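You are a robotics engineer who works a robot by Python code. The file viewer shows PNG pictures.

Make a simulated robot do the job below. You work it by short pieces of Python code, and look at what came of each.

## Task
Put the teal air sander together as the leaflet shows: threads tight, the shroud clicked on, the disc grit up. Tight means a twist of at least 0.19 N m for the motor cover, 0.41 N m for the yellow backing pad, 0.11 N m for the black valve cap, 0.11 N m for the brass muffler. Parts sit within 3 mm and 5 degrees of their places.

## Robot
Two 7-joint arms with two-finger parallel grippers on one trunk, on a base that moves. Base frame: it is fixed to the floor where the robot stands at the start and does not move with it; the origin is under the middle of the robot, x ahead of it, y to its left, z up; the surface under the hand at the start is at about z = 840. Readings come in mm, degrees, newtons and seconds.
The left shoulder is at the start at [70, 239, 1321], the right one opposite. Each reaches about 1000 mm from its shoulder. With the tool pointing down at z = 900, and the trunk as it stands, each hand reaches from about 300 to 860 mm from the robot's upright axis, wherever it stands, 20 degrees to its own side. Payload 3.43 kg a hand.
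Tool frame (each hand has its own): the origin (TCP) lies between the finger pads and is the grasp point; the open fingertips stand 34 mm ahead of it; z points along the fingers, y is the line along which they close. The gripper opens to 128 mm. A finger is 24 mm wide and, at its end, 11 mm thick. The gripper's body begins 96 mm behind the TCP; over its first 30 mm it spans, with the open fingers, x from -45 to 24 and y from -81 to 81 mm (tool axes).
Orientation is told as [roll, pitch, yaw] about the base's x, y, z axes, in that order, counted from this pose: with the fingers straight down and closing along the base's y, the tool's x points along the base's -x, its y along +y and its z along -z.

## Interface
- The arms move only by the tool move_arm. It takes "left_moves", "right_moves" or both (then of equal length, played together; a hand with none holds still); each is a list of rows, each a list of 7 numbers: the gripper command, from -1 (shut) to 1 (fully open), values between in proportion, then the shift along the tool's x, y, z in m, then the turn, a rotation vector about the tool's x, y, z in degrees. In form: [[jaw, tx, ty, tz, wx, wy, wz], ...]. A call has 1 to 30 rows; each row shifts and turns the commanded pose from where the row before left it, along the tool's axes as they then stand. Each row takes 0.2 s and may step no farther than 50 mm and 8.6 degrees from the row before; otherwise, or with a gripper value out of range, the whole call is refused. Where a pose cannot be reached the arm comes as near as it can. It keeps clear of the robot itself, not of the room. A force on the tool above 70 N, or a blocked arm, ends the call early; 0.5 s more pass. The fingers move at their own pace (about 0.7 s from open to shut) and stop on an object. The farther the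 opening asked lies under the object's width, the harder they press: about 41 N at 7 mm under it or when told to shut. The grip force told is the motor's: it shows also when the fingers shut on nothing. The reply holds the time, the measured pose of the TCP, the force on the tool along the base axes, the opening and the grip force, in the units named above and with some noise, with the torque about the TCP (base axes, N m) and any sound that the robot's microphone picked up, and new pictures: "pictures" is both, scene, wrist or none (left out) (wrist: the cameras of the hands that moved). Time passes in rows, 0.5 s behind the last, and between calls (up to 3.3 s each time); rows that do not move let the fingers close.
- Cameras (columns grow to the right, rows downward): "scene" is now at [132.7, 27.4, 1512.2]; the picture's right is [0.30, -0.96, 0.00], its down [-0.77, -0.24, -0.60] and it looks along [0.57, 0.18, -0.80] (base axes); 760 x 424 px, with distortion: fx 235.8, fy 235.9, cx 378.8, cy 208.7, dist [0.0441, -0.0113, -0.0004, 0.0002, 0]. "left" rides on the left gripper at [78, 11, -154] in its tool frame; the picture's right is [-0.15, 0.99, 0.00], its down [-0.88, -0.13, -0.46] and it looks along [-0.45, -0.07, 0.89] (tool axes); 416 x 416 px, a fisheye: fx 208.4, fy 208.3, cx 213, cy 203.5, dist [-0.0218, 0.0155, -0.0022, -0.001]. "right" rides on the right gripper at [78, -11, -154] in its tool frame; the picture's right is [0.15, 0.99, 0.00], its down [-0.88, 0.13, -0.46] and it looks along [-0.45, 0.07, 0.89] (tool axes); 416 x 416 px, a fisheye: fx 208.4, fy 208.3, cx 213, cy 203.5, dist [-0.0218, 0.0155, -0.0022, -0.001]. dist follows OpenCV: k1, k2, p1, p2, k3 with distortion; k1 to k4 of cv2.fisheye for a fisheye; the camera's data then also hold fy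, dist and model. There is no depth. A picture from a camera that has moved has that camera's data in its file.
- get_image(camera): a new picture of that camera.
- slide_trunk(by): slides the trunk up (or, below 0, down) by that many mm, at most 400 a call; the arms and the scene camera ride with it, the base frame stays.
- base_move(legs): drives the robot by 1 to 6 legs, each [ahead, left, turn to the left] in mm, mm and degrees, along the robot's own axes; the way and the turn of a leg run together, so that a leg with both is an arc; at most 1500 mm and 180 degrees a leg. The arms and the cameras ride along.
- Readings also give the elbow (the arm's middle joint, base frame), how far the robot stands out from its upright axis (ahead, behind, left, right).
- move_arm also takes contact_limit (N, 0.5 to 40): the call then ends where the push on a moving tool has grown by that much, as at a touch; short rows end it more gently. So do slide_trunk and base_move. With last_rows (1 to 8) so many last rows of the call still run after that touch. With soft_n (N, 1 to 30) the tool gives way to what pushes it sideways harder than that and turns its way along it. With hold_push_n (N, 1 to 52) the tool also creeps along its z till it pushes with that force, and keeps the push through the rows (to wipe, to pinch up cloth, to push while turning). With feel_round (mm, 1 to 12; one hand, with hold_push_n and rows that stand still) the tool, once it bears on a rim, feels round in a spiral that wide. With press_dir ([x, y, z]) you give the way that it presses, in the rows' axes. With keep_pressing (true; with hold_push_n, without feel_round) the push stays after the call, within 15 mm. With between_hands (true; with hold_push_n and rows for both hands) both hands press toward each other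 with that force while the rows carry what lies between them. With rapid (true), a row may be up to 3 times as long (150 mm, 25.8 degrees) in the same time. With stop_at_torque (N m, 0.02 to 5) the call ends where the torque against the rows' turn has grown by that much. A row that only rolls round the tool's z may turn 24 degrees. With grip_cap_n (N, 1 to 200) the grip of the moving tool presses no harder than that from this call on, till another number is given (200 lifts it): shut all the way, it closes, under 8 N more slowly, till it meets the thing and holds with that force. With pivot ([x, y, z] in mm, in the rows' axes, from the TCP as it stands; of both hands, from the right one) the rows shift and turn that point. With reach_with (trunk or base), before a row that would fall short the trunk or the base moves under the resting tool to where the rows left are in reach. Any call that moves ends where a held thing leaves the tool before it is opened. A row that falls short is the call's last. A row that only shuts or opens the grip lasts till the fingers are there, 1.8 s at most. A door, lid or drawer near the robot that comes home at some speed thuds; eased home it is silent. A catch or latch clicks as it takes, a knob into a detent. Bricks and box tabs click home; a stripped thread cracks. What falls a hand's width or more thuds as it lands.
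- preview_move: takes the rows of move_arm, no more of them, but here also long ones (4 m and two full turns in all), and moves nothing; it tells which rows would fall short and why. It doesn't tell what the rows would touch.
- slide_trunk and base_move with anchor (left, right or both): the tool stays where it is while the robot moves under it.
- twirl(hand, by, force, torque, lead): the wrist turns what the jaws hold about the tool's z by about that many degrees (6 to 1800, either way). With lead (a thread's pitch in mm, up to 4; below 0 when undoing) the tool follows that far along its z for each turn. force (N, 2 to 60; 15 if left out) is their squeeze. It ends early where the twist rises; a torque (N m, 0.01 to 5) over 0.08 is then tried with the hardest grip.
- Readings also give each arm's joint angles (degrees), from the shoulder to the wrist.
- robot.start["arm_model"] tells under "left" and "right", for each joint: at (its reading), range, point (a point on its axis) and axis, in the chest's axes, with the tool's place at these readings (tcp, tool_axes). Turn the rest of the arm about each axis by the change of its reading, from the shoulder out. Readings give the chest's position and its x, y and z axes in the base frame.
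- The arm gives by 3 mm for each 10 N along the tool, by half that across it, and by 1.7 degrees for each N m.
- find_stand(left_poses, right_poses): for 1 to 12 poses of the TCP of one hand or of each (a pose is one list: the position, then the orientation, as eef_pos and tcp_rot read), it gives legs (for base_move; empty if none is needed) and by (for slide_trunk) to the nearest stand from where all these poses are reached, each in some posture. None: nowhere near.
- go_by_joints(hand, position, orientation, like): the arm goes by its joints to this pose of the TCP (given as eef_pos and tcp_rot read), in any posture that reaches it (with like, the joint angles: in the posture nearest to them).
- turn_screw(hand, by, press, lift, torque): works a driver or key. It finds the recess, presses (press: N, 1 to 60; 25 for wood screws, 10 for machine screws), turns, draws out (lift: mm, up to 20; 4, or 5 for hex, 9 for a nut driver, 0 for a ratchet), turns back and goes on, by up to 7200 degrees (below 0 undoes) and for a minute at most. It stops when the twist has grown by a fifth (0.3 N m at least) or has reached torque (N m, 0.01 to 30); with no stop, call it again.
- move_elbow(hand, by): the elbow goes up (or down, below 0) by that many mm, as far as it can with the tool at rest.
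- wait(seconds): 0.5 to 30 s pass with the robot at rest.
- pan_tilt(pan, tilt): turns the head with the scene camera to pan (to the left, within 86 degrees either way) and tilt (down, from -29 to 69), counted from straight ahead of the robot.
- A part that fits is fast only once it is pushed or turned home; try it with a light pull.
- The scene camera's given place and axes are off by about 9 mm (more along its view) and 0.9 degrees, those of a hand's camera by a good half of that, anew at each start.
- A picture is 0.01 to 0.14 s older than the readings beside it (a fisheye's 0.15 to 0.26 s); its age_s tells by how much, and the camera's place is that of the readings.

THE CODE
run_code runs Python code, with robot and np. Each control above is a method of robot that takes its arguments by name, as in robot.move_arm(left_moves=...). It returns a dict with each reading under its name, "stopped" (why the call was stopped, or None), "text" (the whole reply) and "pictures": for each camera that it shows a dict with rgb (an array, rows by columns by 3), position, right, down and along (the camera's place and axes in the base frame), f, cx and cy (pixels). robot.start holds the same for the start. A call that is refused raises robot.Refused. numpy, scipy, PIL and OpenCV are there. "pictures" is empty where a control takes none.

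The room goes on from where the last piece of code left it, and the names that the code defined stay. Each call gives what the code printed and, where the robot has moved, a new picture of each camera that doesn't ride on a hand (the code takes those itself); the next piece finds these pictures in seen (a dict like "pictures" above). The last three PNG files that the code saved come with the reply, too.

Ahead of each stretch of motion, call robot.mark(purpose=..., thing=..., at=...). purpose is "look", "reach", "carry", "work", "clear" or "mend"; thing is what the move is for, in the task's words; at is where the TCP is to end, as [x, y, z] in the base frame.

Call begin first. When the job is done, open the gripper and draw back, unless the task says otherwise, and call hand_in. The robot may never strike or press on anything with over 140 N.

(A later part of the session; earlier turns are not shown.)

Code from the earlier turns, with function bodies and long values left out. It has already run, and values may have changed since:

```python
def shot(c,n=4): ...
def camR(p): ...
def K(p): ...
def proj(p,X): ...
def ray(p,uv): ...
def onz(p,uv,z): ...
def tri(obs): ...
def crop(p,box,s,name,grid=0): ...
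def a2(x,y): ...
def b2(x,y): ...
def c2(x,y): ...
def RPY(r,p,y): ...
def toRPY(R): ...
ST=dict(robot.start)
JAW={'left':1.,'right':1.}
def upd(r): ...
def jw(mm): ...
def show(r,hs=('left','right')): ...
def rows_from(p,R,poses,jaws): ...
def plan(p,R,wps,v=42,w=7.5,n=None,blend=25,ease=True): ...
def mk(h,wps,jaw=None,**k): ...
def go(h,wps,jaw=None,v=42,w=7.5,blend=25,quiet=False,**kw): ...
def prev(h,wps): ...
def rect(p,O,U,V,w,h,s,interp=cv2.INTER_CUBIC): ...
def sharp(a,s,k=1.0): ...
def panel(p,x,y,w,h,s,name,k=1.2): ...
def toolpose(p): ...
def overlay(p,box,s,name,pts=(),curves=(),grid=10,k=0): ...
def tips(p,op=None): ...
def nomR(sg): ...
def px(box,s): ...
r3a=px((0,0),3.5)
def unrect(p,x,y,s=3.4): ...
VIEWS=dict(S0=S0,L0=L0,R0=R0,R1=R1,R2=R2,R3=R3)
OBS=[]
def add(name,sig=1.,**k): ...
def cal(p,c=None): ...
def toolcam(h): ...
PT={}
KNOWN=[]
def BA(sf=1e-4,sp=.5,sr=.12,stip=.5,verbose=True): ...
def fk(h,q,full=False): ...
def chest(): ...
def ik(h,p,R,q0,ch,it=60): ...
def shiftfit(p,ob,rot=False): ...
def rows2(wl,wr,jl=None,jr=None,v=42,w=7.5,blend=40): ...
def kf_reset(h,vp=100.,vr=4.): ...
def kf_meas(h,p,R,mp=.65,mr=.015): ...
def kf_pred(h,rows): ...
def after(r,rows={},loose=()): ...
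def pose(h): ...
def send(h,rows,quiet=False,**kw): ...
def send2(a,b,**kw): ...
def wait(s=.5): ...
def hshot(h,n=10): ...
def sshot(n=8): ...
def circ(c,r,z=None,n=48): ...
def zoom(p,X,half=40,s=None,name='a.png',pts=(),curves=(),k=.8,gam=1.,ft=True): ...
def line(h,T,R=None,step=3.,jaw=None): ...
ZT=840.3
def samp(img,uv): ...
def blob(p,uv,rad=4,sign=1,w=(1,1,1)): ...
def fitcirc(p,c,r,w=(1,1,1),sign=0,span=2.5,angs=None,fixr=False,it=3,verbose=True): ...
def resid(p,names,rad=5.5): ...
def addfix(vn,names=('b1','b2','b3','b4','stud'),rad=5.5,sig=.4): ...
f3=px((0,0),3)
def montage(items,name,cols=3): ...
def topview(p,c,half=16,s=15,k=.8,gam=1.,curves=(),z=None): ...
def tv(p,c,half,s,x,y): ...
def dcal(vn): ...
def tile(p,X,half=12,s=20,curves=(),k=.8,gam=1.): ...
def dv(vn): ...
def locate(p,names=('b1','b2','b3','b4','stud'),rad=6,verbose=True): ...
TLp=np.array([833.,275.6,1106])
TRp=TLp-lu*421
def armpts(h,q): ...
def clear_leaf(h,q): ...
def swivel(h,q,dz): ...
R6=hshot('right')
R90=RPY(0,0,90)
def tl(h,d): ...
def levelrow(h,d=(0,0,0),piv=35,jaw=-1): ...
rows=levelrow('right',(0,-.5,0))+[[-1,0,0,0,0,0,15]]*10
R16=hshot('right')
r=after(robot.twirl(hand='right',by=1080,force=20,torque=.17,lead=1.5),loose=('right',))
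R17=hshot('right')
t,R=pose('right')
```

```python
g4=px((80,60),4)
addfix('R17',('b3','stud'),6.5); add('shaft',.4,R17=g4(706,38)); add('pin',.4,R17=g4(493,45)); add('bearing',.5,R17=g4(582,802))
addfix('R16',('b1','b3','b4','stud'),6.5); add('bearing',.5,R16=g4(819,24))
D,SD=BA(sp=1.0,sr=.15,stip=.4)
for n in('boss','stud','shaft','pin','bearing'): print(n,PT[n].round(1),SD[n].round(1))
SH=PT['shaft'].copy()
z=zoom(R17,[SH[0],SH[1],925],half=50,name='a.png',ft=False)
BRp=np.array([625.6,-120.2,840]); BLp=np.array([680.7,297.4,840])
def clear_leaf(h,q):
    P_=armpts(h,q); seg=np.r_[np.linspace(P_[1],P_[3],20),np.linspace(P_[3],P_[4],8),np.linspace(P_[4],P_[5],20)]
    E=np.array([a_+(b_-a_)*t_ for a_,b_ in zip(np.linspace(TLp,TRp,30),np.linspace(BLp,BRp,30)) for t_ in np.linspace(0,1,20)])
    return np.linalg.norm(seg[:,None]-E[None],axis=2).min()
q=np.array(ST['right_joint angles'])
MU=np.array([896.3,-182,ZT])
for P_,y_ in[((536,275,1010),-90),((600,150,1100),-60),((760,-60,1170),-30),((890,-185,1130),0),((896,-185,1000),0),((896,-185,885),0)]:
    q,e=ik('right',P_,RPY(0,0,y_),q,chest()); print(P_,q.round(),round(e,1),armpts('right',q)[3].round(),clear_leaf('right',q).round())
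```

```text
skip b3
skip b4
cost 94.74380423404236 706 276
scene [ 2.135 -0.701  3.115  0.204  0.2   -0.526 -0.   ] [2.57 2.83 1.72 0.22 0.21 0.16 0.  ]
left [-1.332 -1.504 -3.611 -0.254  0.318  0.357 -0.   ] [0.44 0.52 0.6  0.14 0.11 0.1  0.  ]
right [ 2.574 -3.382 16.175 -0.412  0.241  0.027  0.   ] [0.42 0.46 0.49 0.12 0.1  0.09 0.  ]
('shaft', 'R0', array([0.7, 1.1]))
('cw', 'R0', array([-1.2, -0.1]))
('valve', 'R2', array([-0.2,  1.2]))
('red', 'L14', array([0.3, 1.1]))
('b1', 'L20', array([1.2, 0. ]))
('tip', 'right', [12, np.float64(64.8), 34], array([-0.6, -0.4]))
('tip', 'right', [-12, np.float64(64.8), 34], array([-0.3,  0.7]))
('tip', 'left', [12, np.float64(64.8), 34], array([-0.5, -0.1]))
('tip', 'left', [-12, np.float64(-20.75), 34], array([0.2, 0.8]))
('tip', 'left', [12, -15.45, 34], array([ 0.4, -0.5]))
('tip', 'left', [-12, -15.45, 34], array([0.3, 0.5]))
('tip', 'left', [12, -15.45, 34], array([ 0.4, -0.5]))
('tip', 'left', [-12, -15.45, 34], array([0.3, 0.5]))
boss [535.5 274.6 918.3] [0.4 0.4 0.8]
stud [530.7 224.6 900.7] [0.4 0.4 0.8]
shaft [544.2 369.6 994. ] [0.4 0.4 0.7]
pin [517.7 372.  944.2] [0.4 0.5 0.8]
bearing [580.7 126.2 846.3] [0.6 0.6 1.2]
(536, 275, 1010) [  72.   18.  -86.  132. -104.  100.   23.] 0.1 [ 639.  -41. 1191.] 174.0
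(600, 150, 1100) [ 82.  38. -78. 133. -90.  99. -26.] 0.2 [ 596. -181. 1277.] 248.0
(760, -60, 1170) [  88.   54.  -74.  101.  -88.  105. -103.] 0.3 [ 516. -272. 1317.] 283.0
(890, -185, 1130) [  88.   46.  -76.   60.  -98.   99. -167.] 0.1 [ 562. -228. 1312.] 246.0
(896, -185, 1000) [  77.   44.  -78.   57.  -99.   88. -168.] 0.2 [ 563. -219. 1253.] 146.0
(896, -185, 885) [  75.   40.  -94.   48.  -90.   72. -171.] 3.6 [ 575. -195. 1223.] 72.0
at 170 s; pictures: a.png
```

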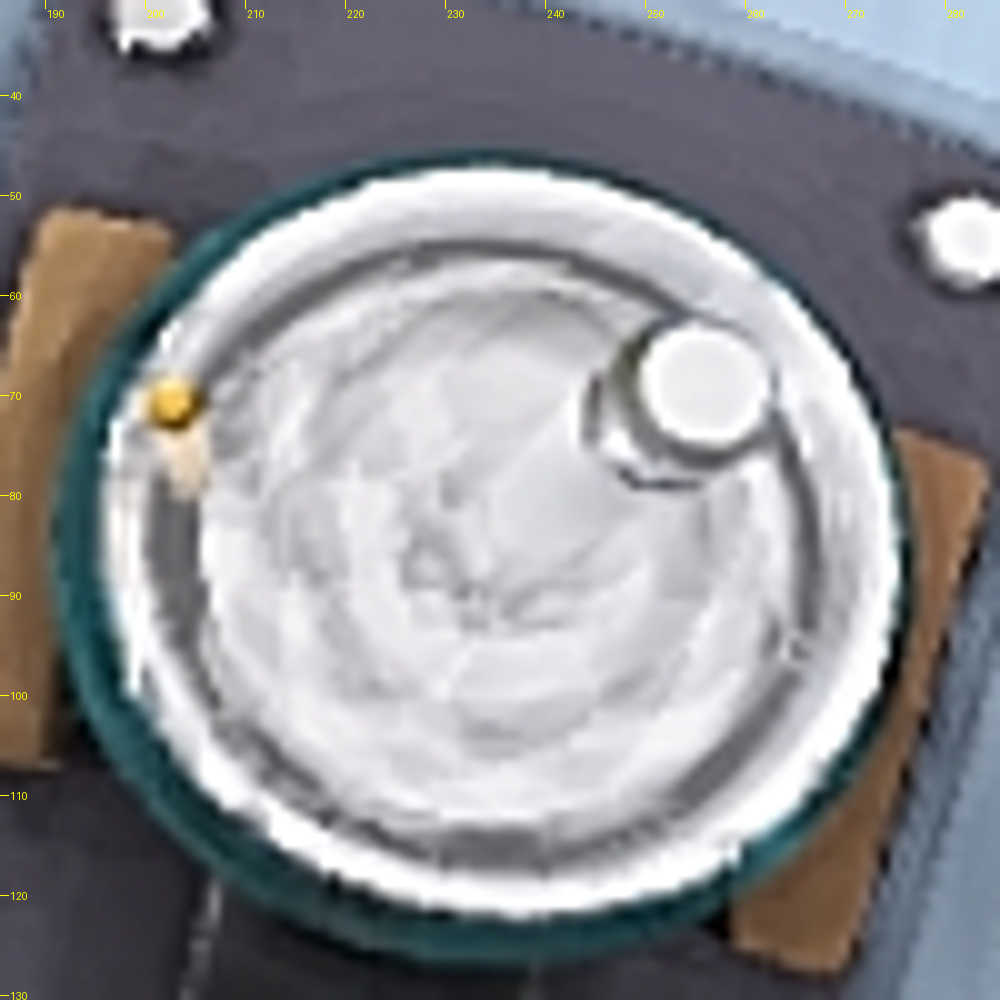

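```python
t,R=pose('right'); Rm=RPY(0,0,-75)
wps=[(t+[0,0,60],RPY(0,0,-90)),((600,150,1110),RPY(0,0,-85)),((740,-60,1185),RPY(0,0,-80)),((890,-180,1170),Rm),((900,-184,990),Rm)]
r=prev('right',wps+[((896,-183,882),Rm)])
if 'every row' in r['text']:
    robot.mark(purpose='reach',thing='brass muffler',at=[896,-183,885])
    r=go('right',wps,jaw=jw(42),blend=45); print(r['right_elbow'],clear_leaf('right',r['right_joint angles']))
    R18=hshot('right'); t,R=pose('right')
    crop(R18,(0,0,416,300),3,'a.png',20)
    z=zoom(R18,[870,-192,860],half=50,name='b.png')
    q=np.array(r['right_joint angles'])
    for z_ in(950,915,882): q,e=ik('right',[896,-183,z_],Rm,q,chest()); print(clear_leaf('right',q))
```

```text
every row is in reach
t 175.1 stopped None
  right [900.8, -182.5, 989.4] [0.2, 0.2, -74.9] F [-0.2, -0.2, -0.1] T [0.03, 0.03, 0.03] open 41.7 grip 0.1 J [77.8, 44.2, -79.6, 56.1, -98.1, 86.1, -93.6]
  > right joints allow a turn about the tool's z of: [270.0, -70.0]
  est [ 900.6 -182.8  989.5] [  0.1   0.1 -74.9]
[557.9, -219.7, 1255.8] 143.07025074759838
109.3445456289354
85.15275717917656
65.18675840732452
at 175 s; pictures: scene, a.png, b.png
```

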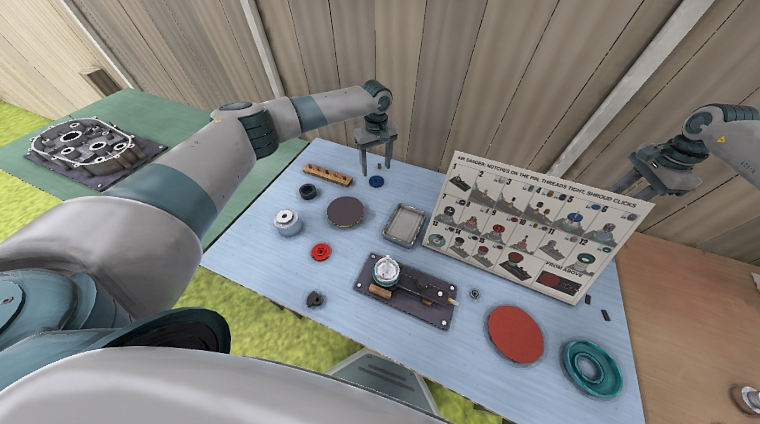

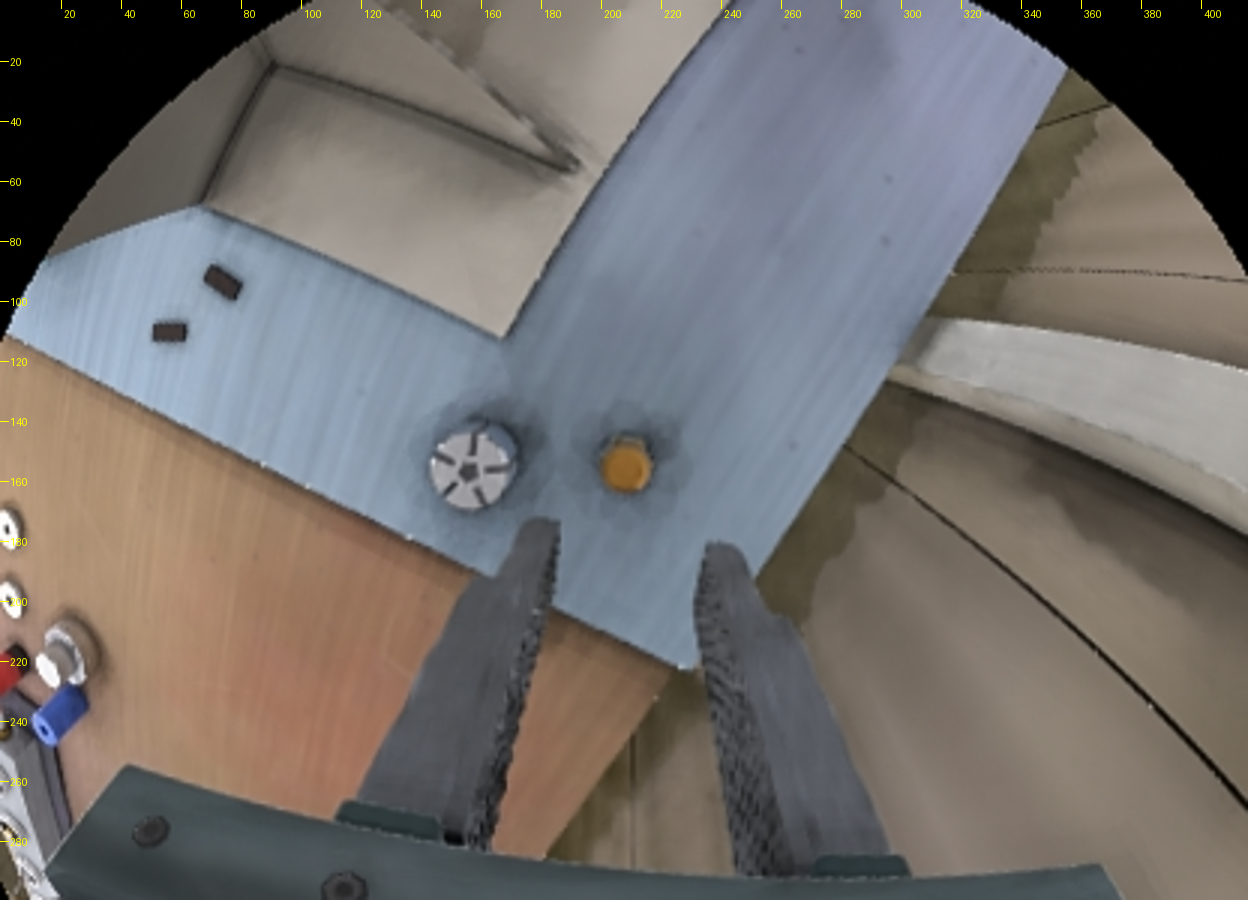

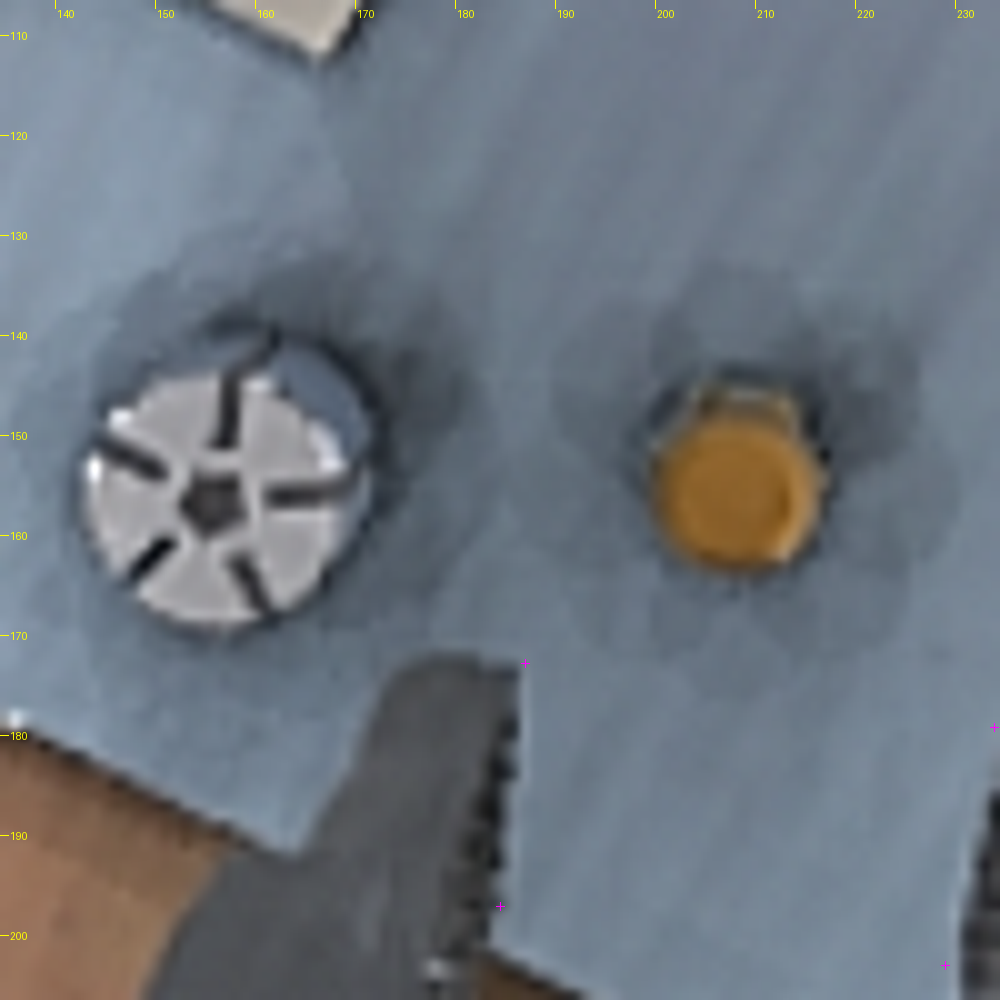

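```python
VIEWS.update(R18=R18,R6=R6)
z18=z
OBS[:]=[o for o in OBS if o[0] not in('muff','rotor')]
add('muff',.5,R18=z18(733,494),R6=(191.6,271.8),R5=r3a(733,764))
add('rotor',.5,R18=z18(213,503),R5=r3a(649,783),R6=f3(486,836),S0=a2(1043,668))
add('standBR',.5,R18=f3(505,341),R5=r3a(645,702)); add('tblBR',.7,R18=f3(697,671),R5=r3a(808,852)); KNOWN.append(('tblBR',2,ZT,1.))
D,SD=BA(sp=1.0,sr=.15,stip=.4,verbose=False)
for n in('muff','rotor','standBR','tblBR'): print(n,PT[n].round(1),SD[n].round(1))
MU=PT['muff'].copy(); RO=PT['rotor'].copy()
c,rr=fitcirc(R18,MU,10,w=(1,0,-1),sign=-1); c2_,rr2=fitcirc(R18,RO,17,sign=-1)
montage([tile(dv(v),X,half=20,s=12,curves=[circ(X,r_,ZT),circ(X,r_)]) for X,r_ in((MU,10.5),(RO,17.5)) for v in('R18','R6','R5')],'a.png')
S3=sshot()
crop(S3,(600,130,720,260),7,'b.png',10)
print(proj(cal(S3),TRp))
```

```text
muff [ 895.6 -176.7  868. ] [1.  1.6 2.7]
rotor [ 833.2 -205.2  863.2] [1.  1.4 2.2]
standBR [ 823.2 -147.7  839.1] [1.2 1.5 4.7]
tblBR [ 977.5 -271.4  840.4] [1.6 1.8 1. ]
circle [ 896.53 -177.2   867.96] r 10.03 n 60 mad 0.15
circle [ 832.36 -205.34  863.17] r 17.51 n 51 mad 0.3
[[654.70595432 204.47550615]]
at 175 s; pictures: t.png, a.png, b.png
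```

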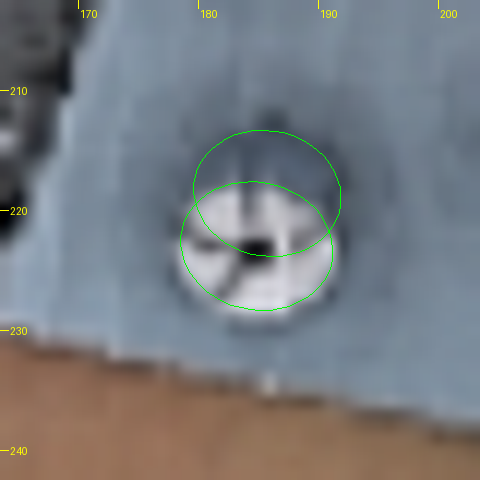

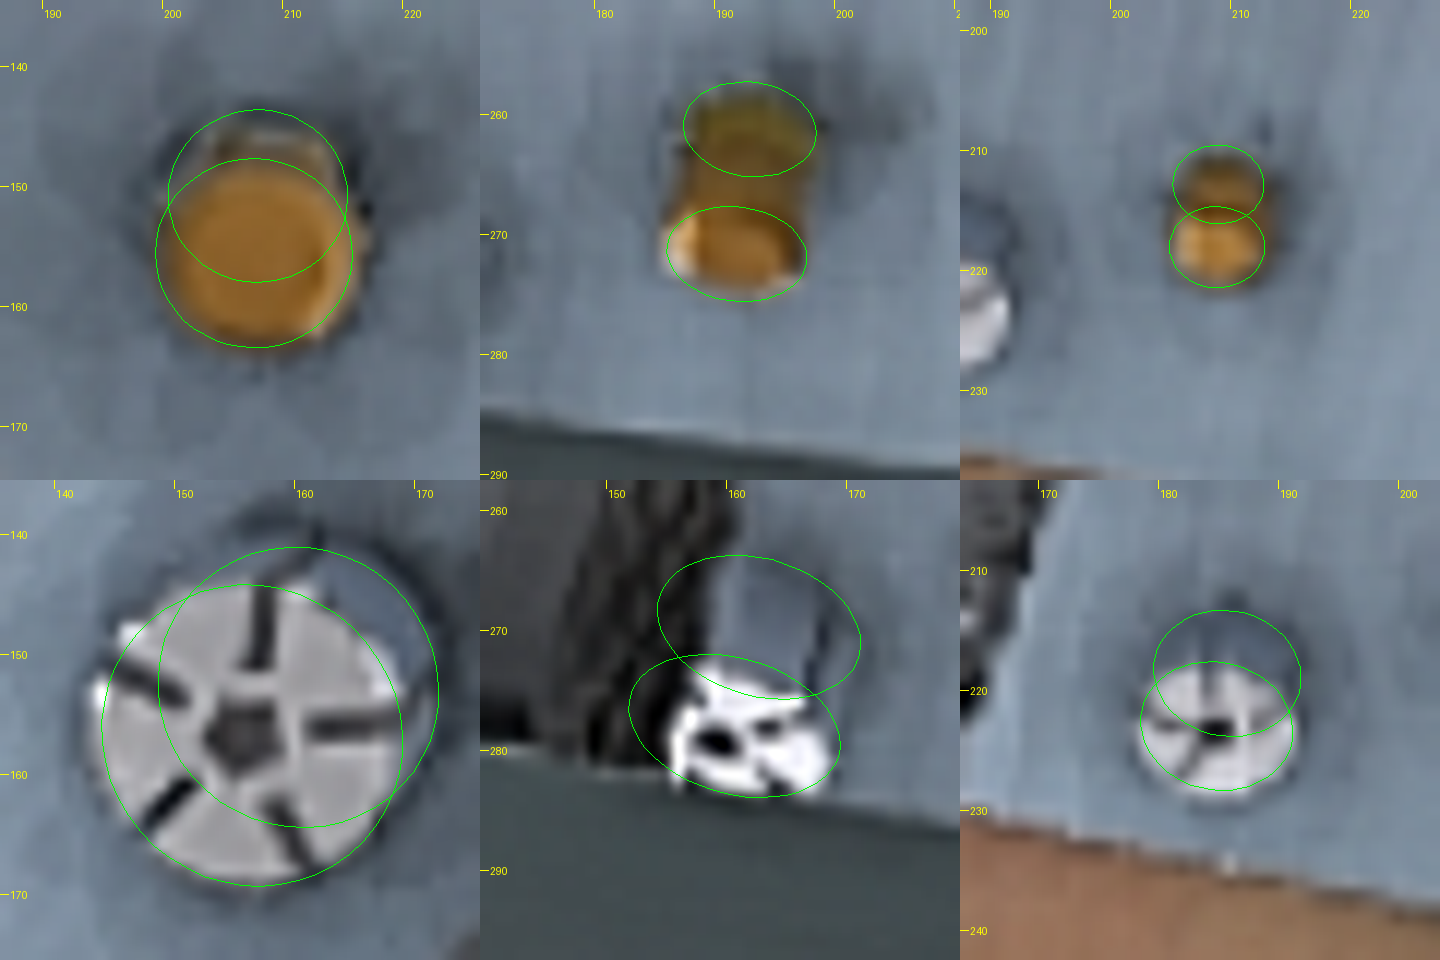

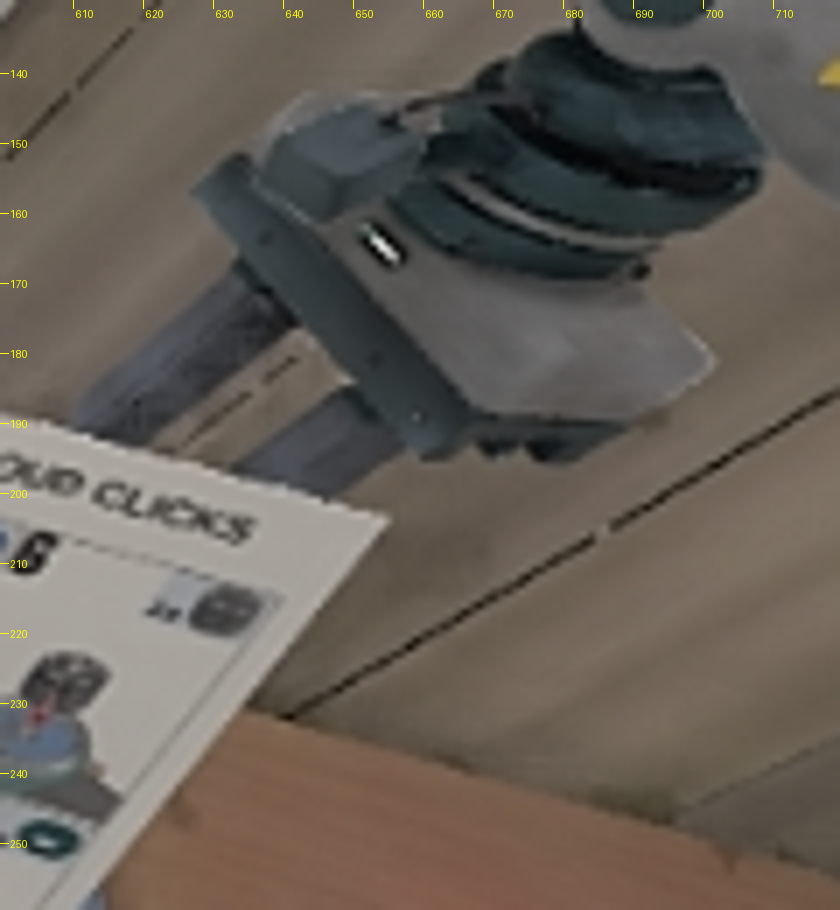

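```python
q0=np.array(ST['right_joint angles'])
for dz in(0,40,80):
    q=swivel('right',q0,dz) if dz else q0
    for z_ in(950,915,888): q,e=ik('right',[896.5,-177,z_],Rm,q,chest())
    print(dz,q.round(),clear_leaf('right',q).round())
r=go('right',[((896.5,-177.5,915),Rm)],jaw=jw(36),v=28); print(r['right_elbow'],clear_leaf('right',r['right_joint angles']))
R19=hshot('right',16); t,R=pose('right')
c,rr=fitcirc(R19,MU,10,w=(1,0,-1),sign=-1,angs=list(range(170,361,5))+[0,5,10,15,20,25,30]); print(c-t)
z=zoom(R19,[870,-190,865],half=58,curves=[circ(c,rr),circ(c,rr,ZT)])
```

```text
0 [ 70.  40. -81.  49. -99.  77. -96.] 65.0
40 [  78.   40. -101.   49.  -85.   70.  -95.] 75.0
80 [  85.   38. -121.   49.  -70.   62.  -97.] 83.0
t 176.5 stopped None
  right [896.1, -177.6, 917.6] [0.0, -0.1, -74.9] F [-0.2, 0.7, 0.3] T [0.03, 0.0, -0.03] open 35.8 grip 0.0 J [72.1, 42.2, -80.4, 53.4, -99.3, 79.8, -94.1]
  > right joints allow a turn about the tool's z of: [270.0, -70.0]
  est [ 896.3 -177.5  916.1] [  0.  -0. -75.]
[557.5, -206.7, 1221.4] 86.42077324438597
circle [ 896.03 -176.11  867.96] r 10.05 n 46 mad 0.19
[ -0.14662821   1.40788861 -47.89241277]
at 177 s; pictures: scene, a.png
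```

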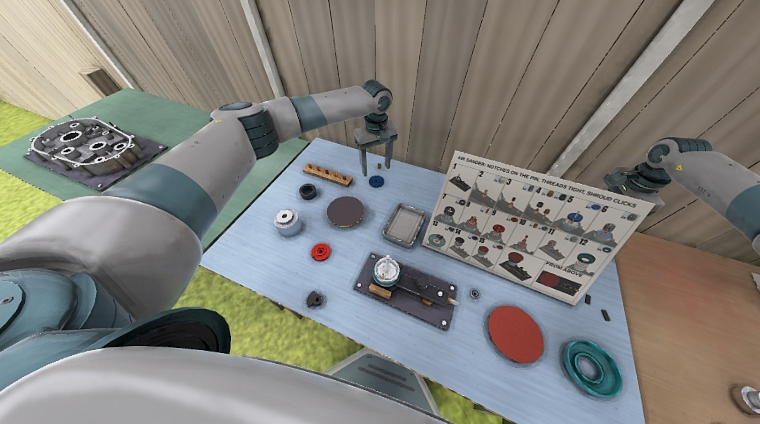

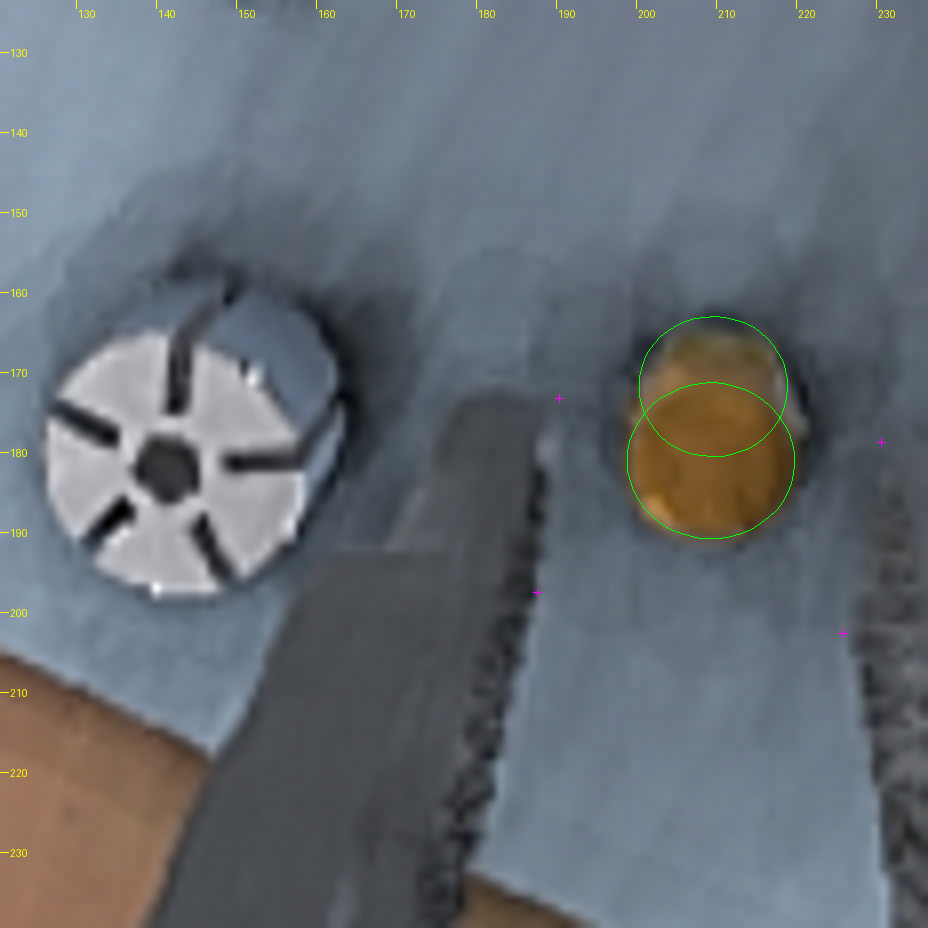

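```python
r=go('right',[((896.1,-176.5,889.5),Rm)],v=14); print(clear_leaf('right',r['right_joint angles']))
R20=hshot('right'); t,R=pose('right')
c,rr=fitcirc(R20,MU,10,w=(1,0,-1),sign=-1,angs=list(range(180,361,5))+[0,5,10,15,20]); print(c-t)
z=zoom(R20,c,half=30,curves=[circ(c,rr),circ(c,rr,ZT)],gam=.8)
e=(c-t)*[1,1,0]
rows=(rows_from(t,R,[(t+e,Rm)],[JAW['right']]) if np.linalg.norm(e)>.8 else [])+[[-1,0,0,0,0,0,0]]
r=send('right',rows,grip_cap_n=30)
R21=hshot('right'); t,R=pose('right'); MUb=t[2]-ZT
z=zoom(R21,c,half=30,gam=.7,curves=[circ(t,10,868),circ(t,10,ZT)],name='b.png')
```

```text
t 177.7 stopped None
  right [896.3, -177.3, 889.7] [0.0, -0.1, -75.0] F [0.0, 1.0, 0.7] T [-0.04, 0.0, -0.03] open 35.8 grip 0.1 J [70.2, 40.9, -80.5, 50.7, -99.5, 77.5, -95.3]
  > right joints allow a turn about the tool's z of: [270.0, -70.0]
  est [ 896.2 -176.7  889.6] [  0.  -0. -75.]
70.11954110575662
circle [ 896.36 -174.65  867.96] r 10.08 n 42 mad 0.13
[  0.30868784   2.38845175 -21.62539343]
t 179.5 stopped None
  right [896.9, -173.2, 889.9] [-0.1, 0.1, -75.0] F [-0.6, 0.1, 0.5] T [0.01, 0.01, 0.02] open 19.6 grip 24.3 J [70.2, 40.7, -80.5, 50.7, -99.4, 77.7, -95.1]
  > right joints allow a turn about the tool's z of: [270.0, -70.0]
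  est [ 896.5 -174.3  889.7] [ -0.   0. -75.]
at 180 s; pictures: scene, a.png, b.png
```

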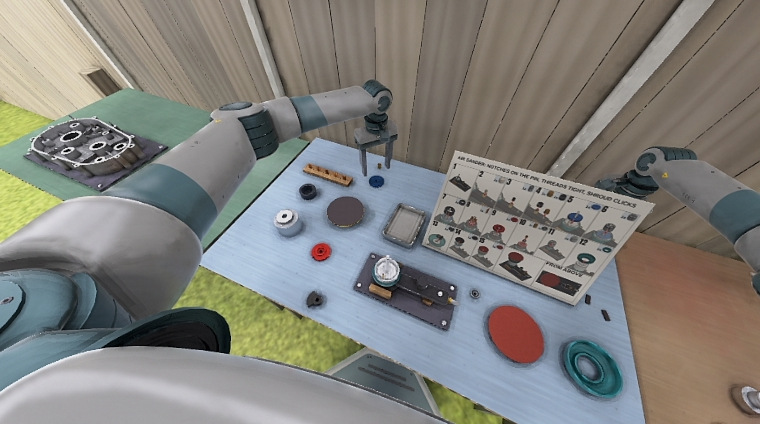

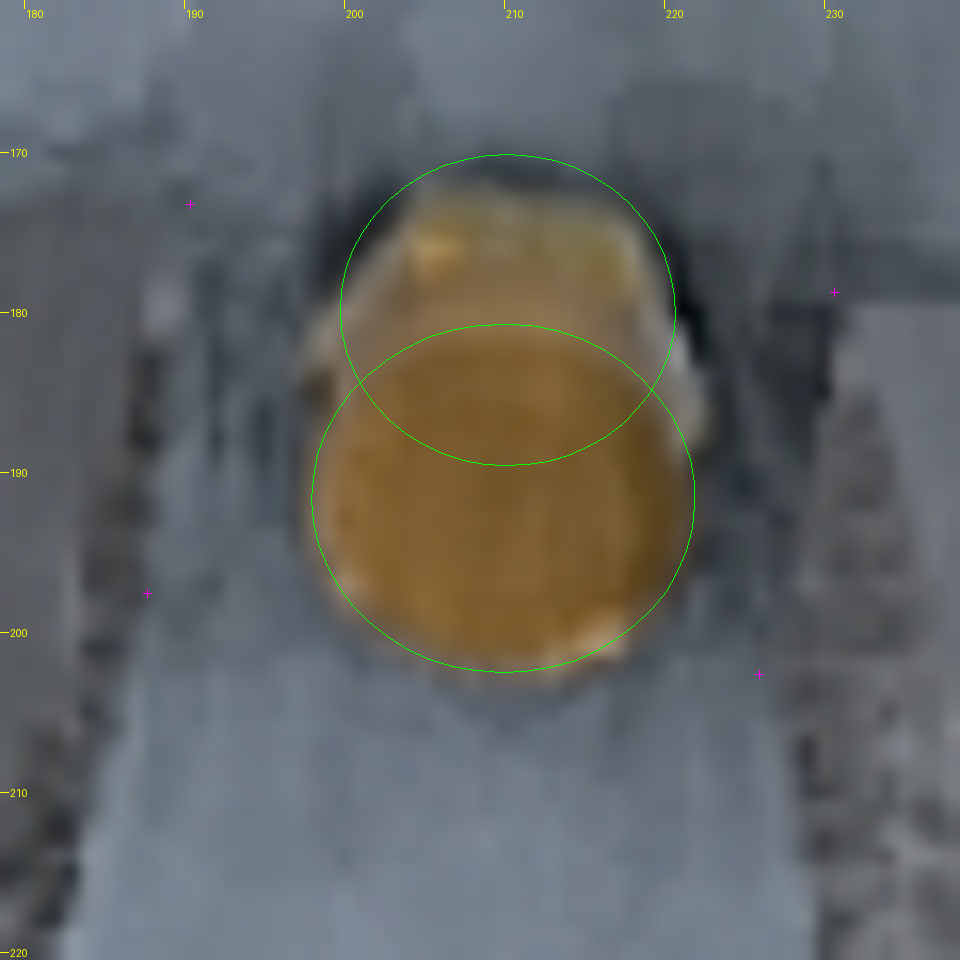

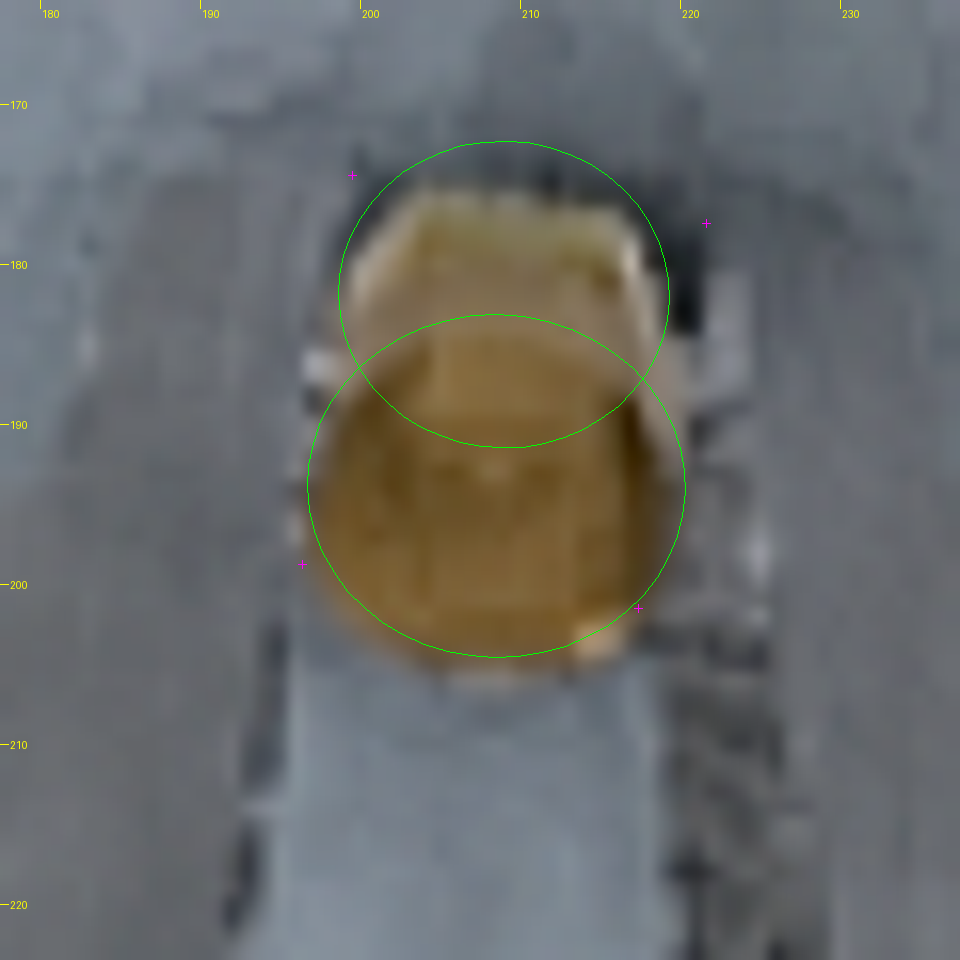

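```python
MUo=np.array([-2.5,0,MUb])
STD=PT['stud'].copy()
t,R=pose('right')
T=STD+[0,0,38]-R90@MUo
wps=[(t+[3,-5,60],Rm),((895,-185,1175),Rm),((730,-50,1195),RPY(0,0,-30)),((585,150,1090),RPY(0,0,45)),(T,R90)]
r=prev('right',wps+[(T-[0,0,45],R90)])
if 'every row' in r['text']:
    robot.mark(purpose='carry',thing='brass muffler',at=[T[0],T[1],945])
    r=go('right',wps,blend=40,w=8.2); print(r['right_elbow'])
    R22=hshot('right'); t,R=pose('right'); d=locate(R22,('b1','b3','stud')); print(STD+d-t-R@MUo)
    z=zoom(R22,STD,half=35,curves=[circ(STD+d,6),circ(t+R@MUo,9.5),circ(t+R@(MUo-[0,0,25]),10)],gam=.8,name='b.png')
    crop(R22,(0,0,416,300),3,'a.png',20)
```

```text
every row is in reach
t 186.8 stopped None
  right [530.8, 220.8, 985.0] [-0.2, 0.1, 90.0] F [0.4, -0.6, 0.4] T [-0.01, 0.0, 0.0] open 19.6 grip 24.2 J [75.3, 26.1, -94.7, 137.7, -107.5, 92.5, -158.1]
  > right joints allow a turn about the tool's z of: [340.0, -20.0]
  est [530.8 221.  985.4] [-0.2  0.1 90. ]
[622.4, -101.3, 1219.4]
shift [ 0.57 -0.09  0.05] ['b1', 'b3', 'stud'] [-0.   0.1  0.2 -0.1 -0.1  0.1]
[  0.19541675   0.7317974  -35.22183107]
at 187 s; pictures: scene, b.png, a.png
```

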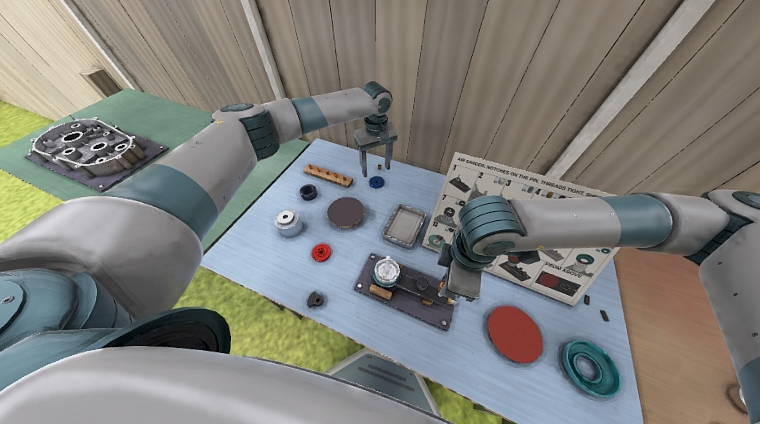

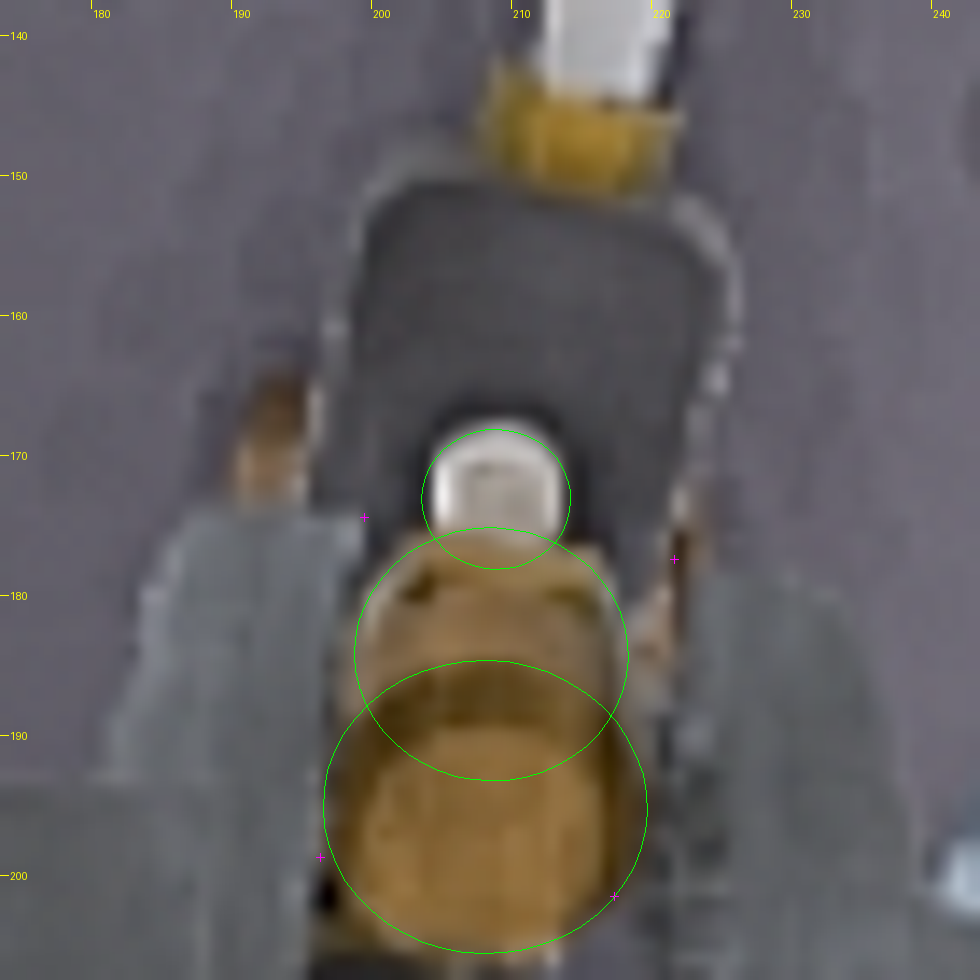

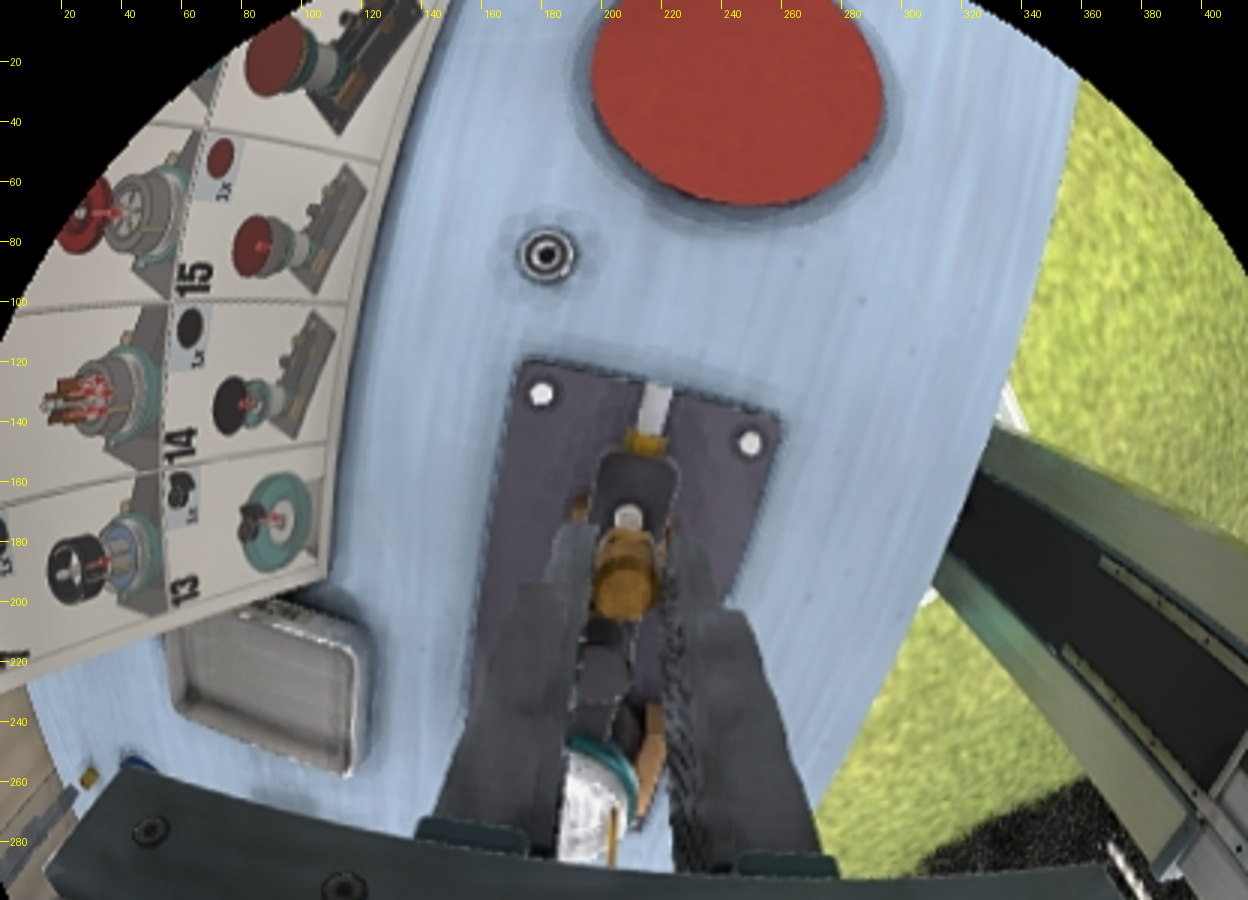

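```python
MUo=np.array([-2.8,0,MUb]); t,R=pose('right'); T=STD+d-R90@MUo
r=go('right',[((T[0],T[1],958),R90)],v=14)
R23=hshot('right'); t,R=pose('right'); d=locate(R23,('b1','b3')); e=STD+d-t-R@MUo; print(e)
e=np.clip(e,-1.5,1.5)*.8
ps=[t+[e[0],e[1],-1]]+[t+[e[0],e[1],-1-1.2*i] for i in range(1,14)]
r=send('right',rows_from(t,R,[(p,R90) for p in ps],[-1]*len(ps)),contact_limit=4)
R24=hshot('right'); t,R=pose('right'); d=locate(R24,('b1','b3')); print(t,STD+d-t-R@MUo)
z=zoom(R24,STD,half=35,curves=[circ(STD+d,6),circ(t+R@MUo,9.5)],gam=.8,name='b.png')
```

```text
t 188.3 stopped None
  right [530.3, 223.1, 958.2] [-0.1, 0.1, 89.9] F [-0.6, -0.7, -0.1] T [-0.03, 0.0, -0.01] open 19.6 grip 24.2 J [72.8, 26.2, -96.9, 136.0, -111.4, 91.4, -159.3]
  > right joints allow a turn about the tool's z of: [340.0, -20.0]
  est [531.  222.1 958.1] [-0.  0. 90.]
shift [-0.11 -0.41  0.04] ['b1', 'b3'] [-0.1  0.4  0.1 -0.3]
[-0.28226837 -0.95560516 -8.32183334]
t 190.3 stopped stopped in row 7 (right hand): the force on the tool changed by as much as was asked; the commanded pose now lies on the row's line, as far along as the tool got
  right [531.4, 220.7, 954.6] [0.2, 0.3, 89.8] F [0.1, -1.9, -0.8] T [-0.07, 0.01, -0.02] open 19.6 grip 24.0 J [72.4, 26.4, -97.3, 135.6, -111.9, 91.2, -159.8]
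  > right joints allow a turn about the tool's z of: [340.0, -20.0]
  > stopped in row 7 (right hand): the force on the tool changed by as much as was asked; the commanded pose now lies on the row's line, as far along as the tool got
  est [531.4 220.7 954.6] [ 0.2  0.3 89.8]
shift [0.26 1.01 0.4 ] ['b1', 'b3'] [-0.2 -0.2  0.2  0.2]
[531.39490544 221.13773142 954.40148766] [-0.2431765   1.84007568 -4.14782754]
at 190 s; pictures: scene, b.png
```

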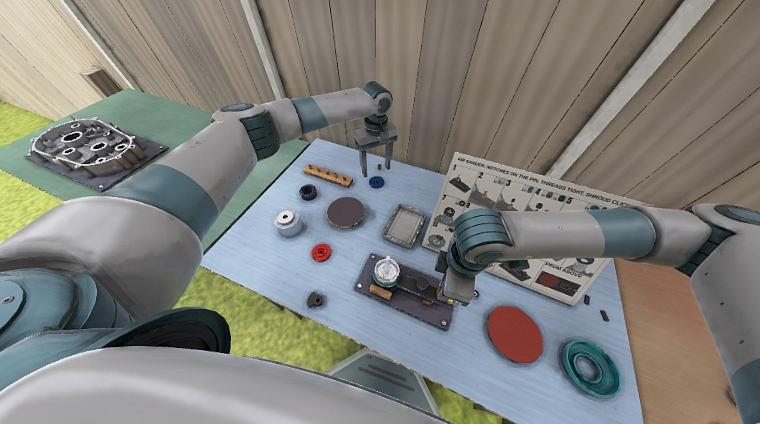

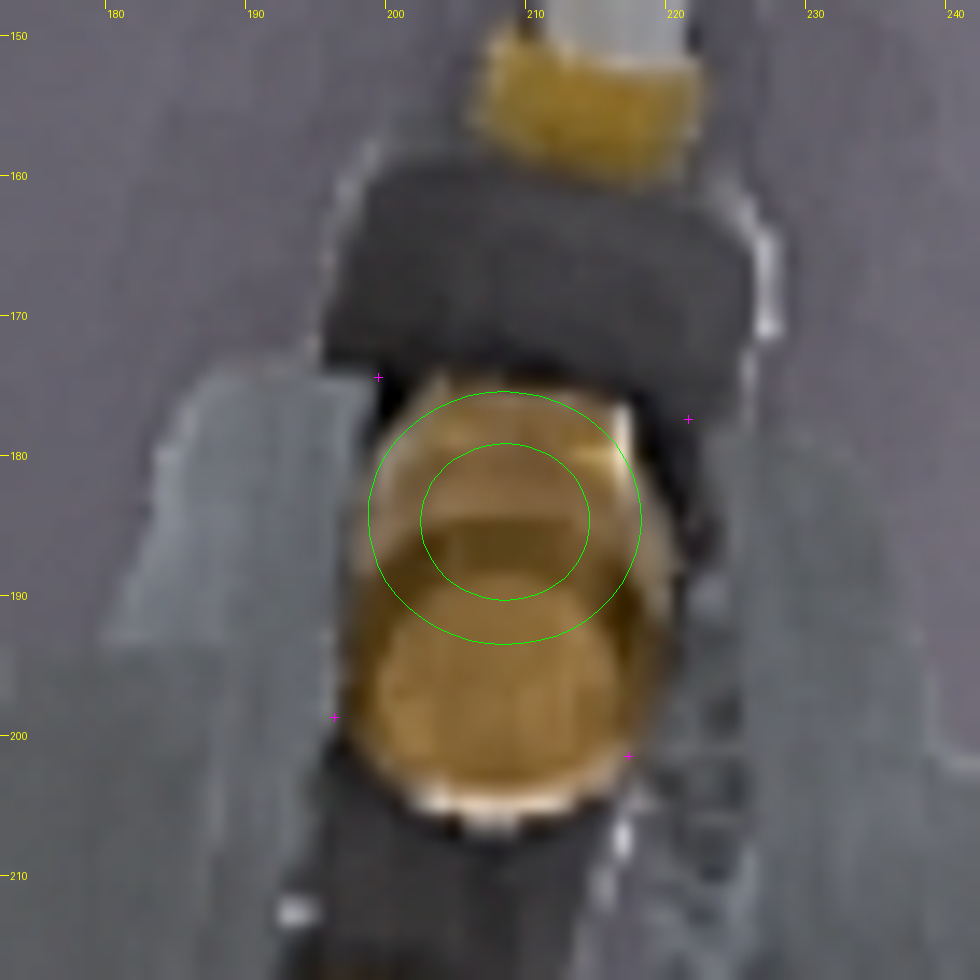

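```python
r=send('right',[[-1,0,0,0,0,0,0]]*3,hold_push_n=6,feel_round=3)
R25=hshot('right'); t,R=pose('right'); d=locate(R25,('b1','b3')); print(t,STD+d-t-R@MUo)
z=zoom(R25,STD,half=35,curves=[circ(STD+d,6),circ(t+R@MUo,9.5)],gam=.8,name='b.png')
```

```text
t 207.3 stopped None
  right [531.1, 224.3, 952.3] [0.4, -2.0, 88.1] F [0.8, 2.3, 6.1] T [0.16, -0.02, -0.06] open 19.6 grip 24.1 J [71.4, 27.7, -96.7, 135.7, -113.0, 89.3, -159.2]
  > right joints allow a turn about the tool's z of: [340.0, -20.0]
  > the right tool went since the first touch: [0.5, 1.9, -3.0]
  est [531.1 224.3 952.3] [ 0.4 -2.  88.1]
shift [-0.58 -0.37  0.04] ['b1', 'b3'] [-0.  -0.1  0.   0.1]
[531.27460208 223.97645132 952.55512286] [-0.90699951 -4.32282635 -2.80199221]
at 207 s; pictures: scene, b.png
```

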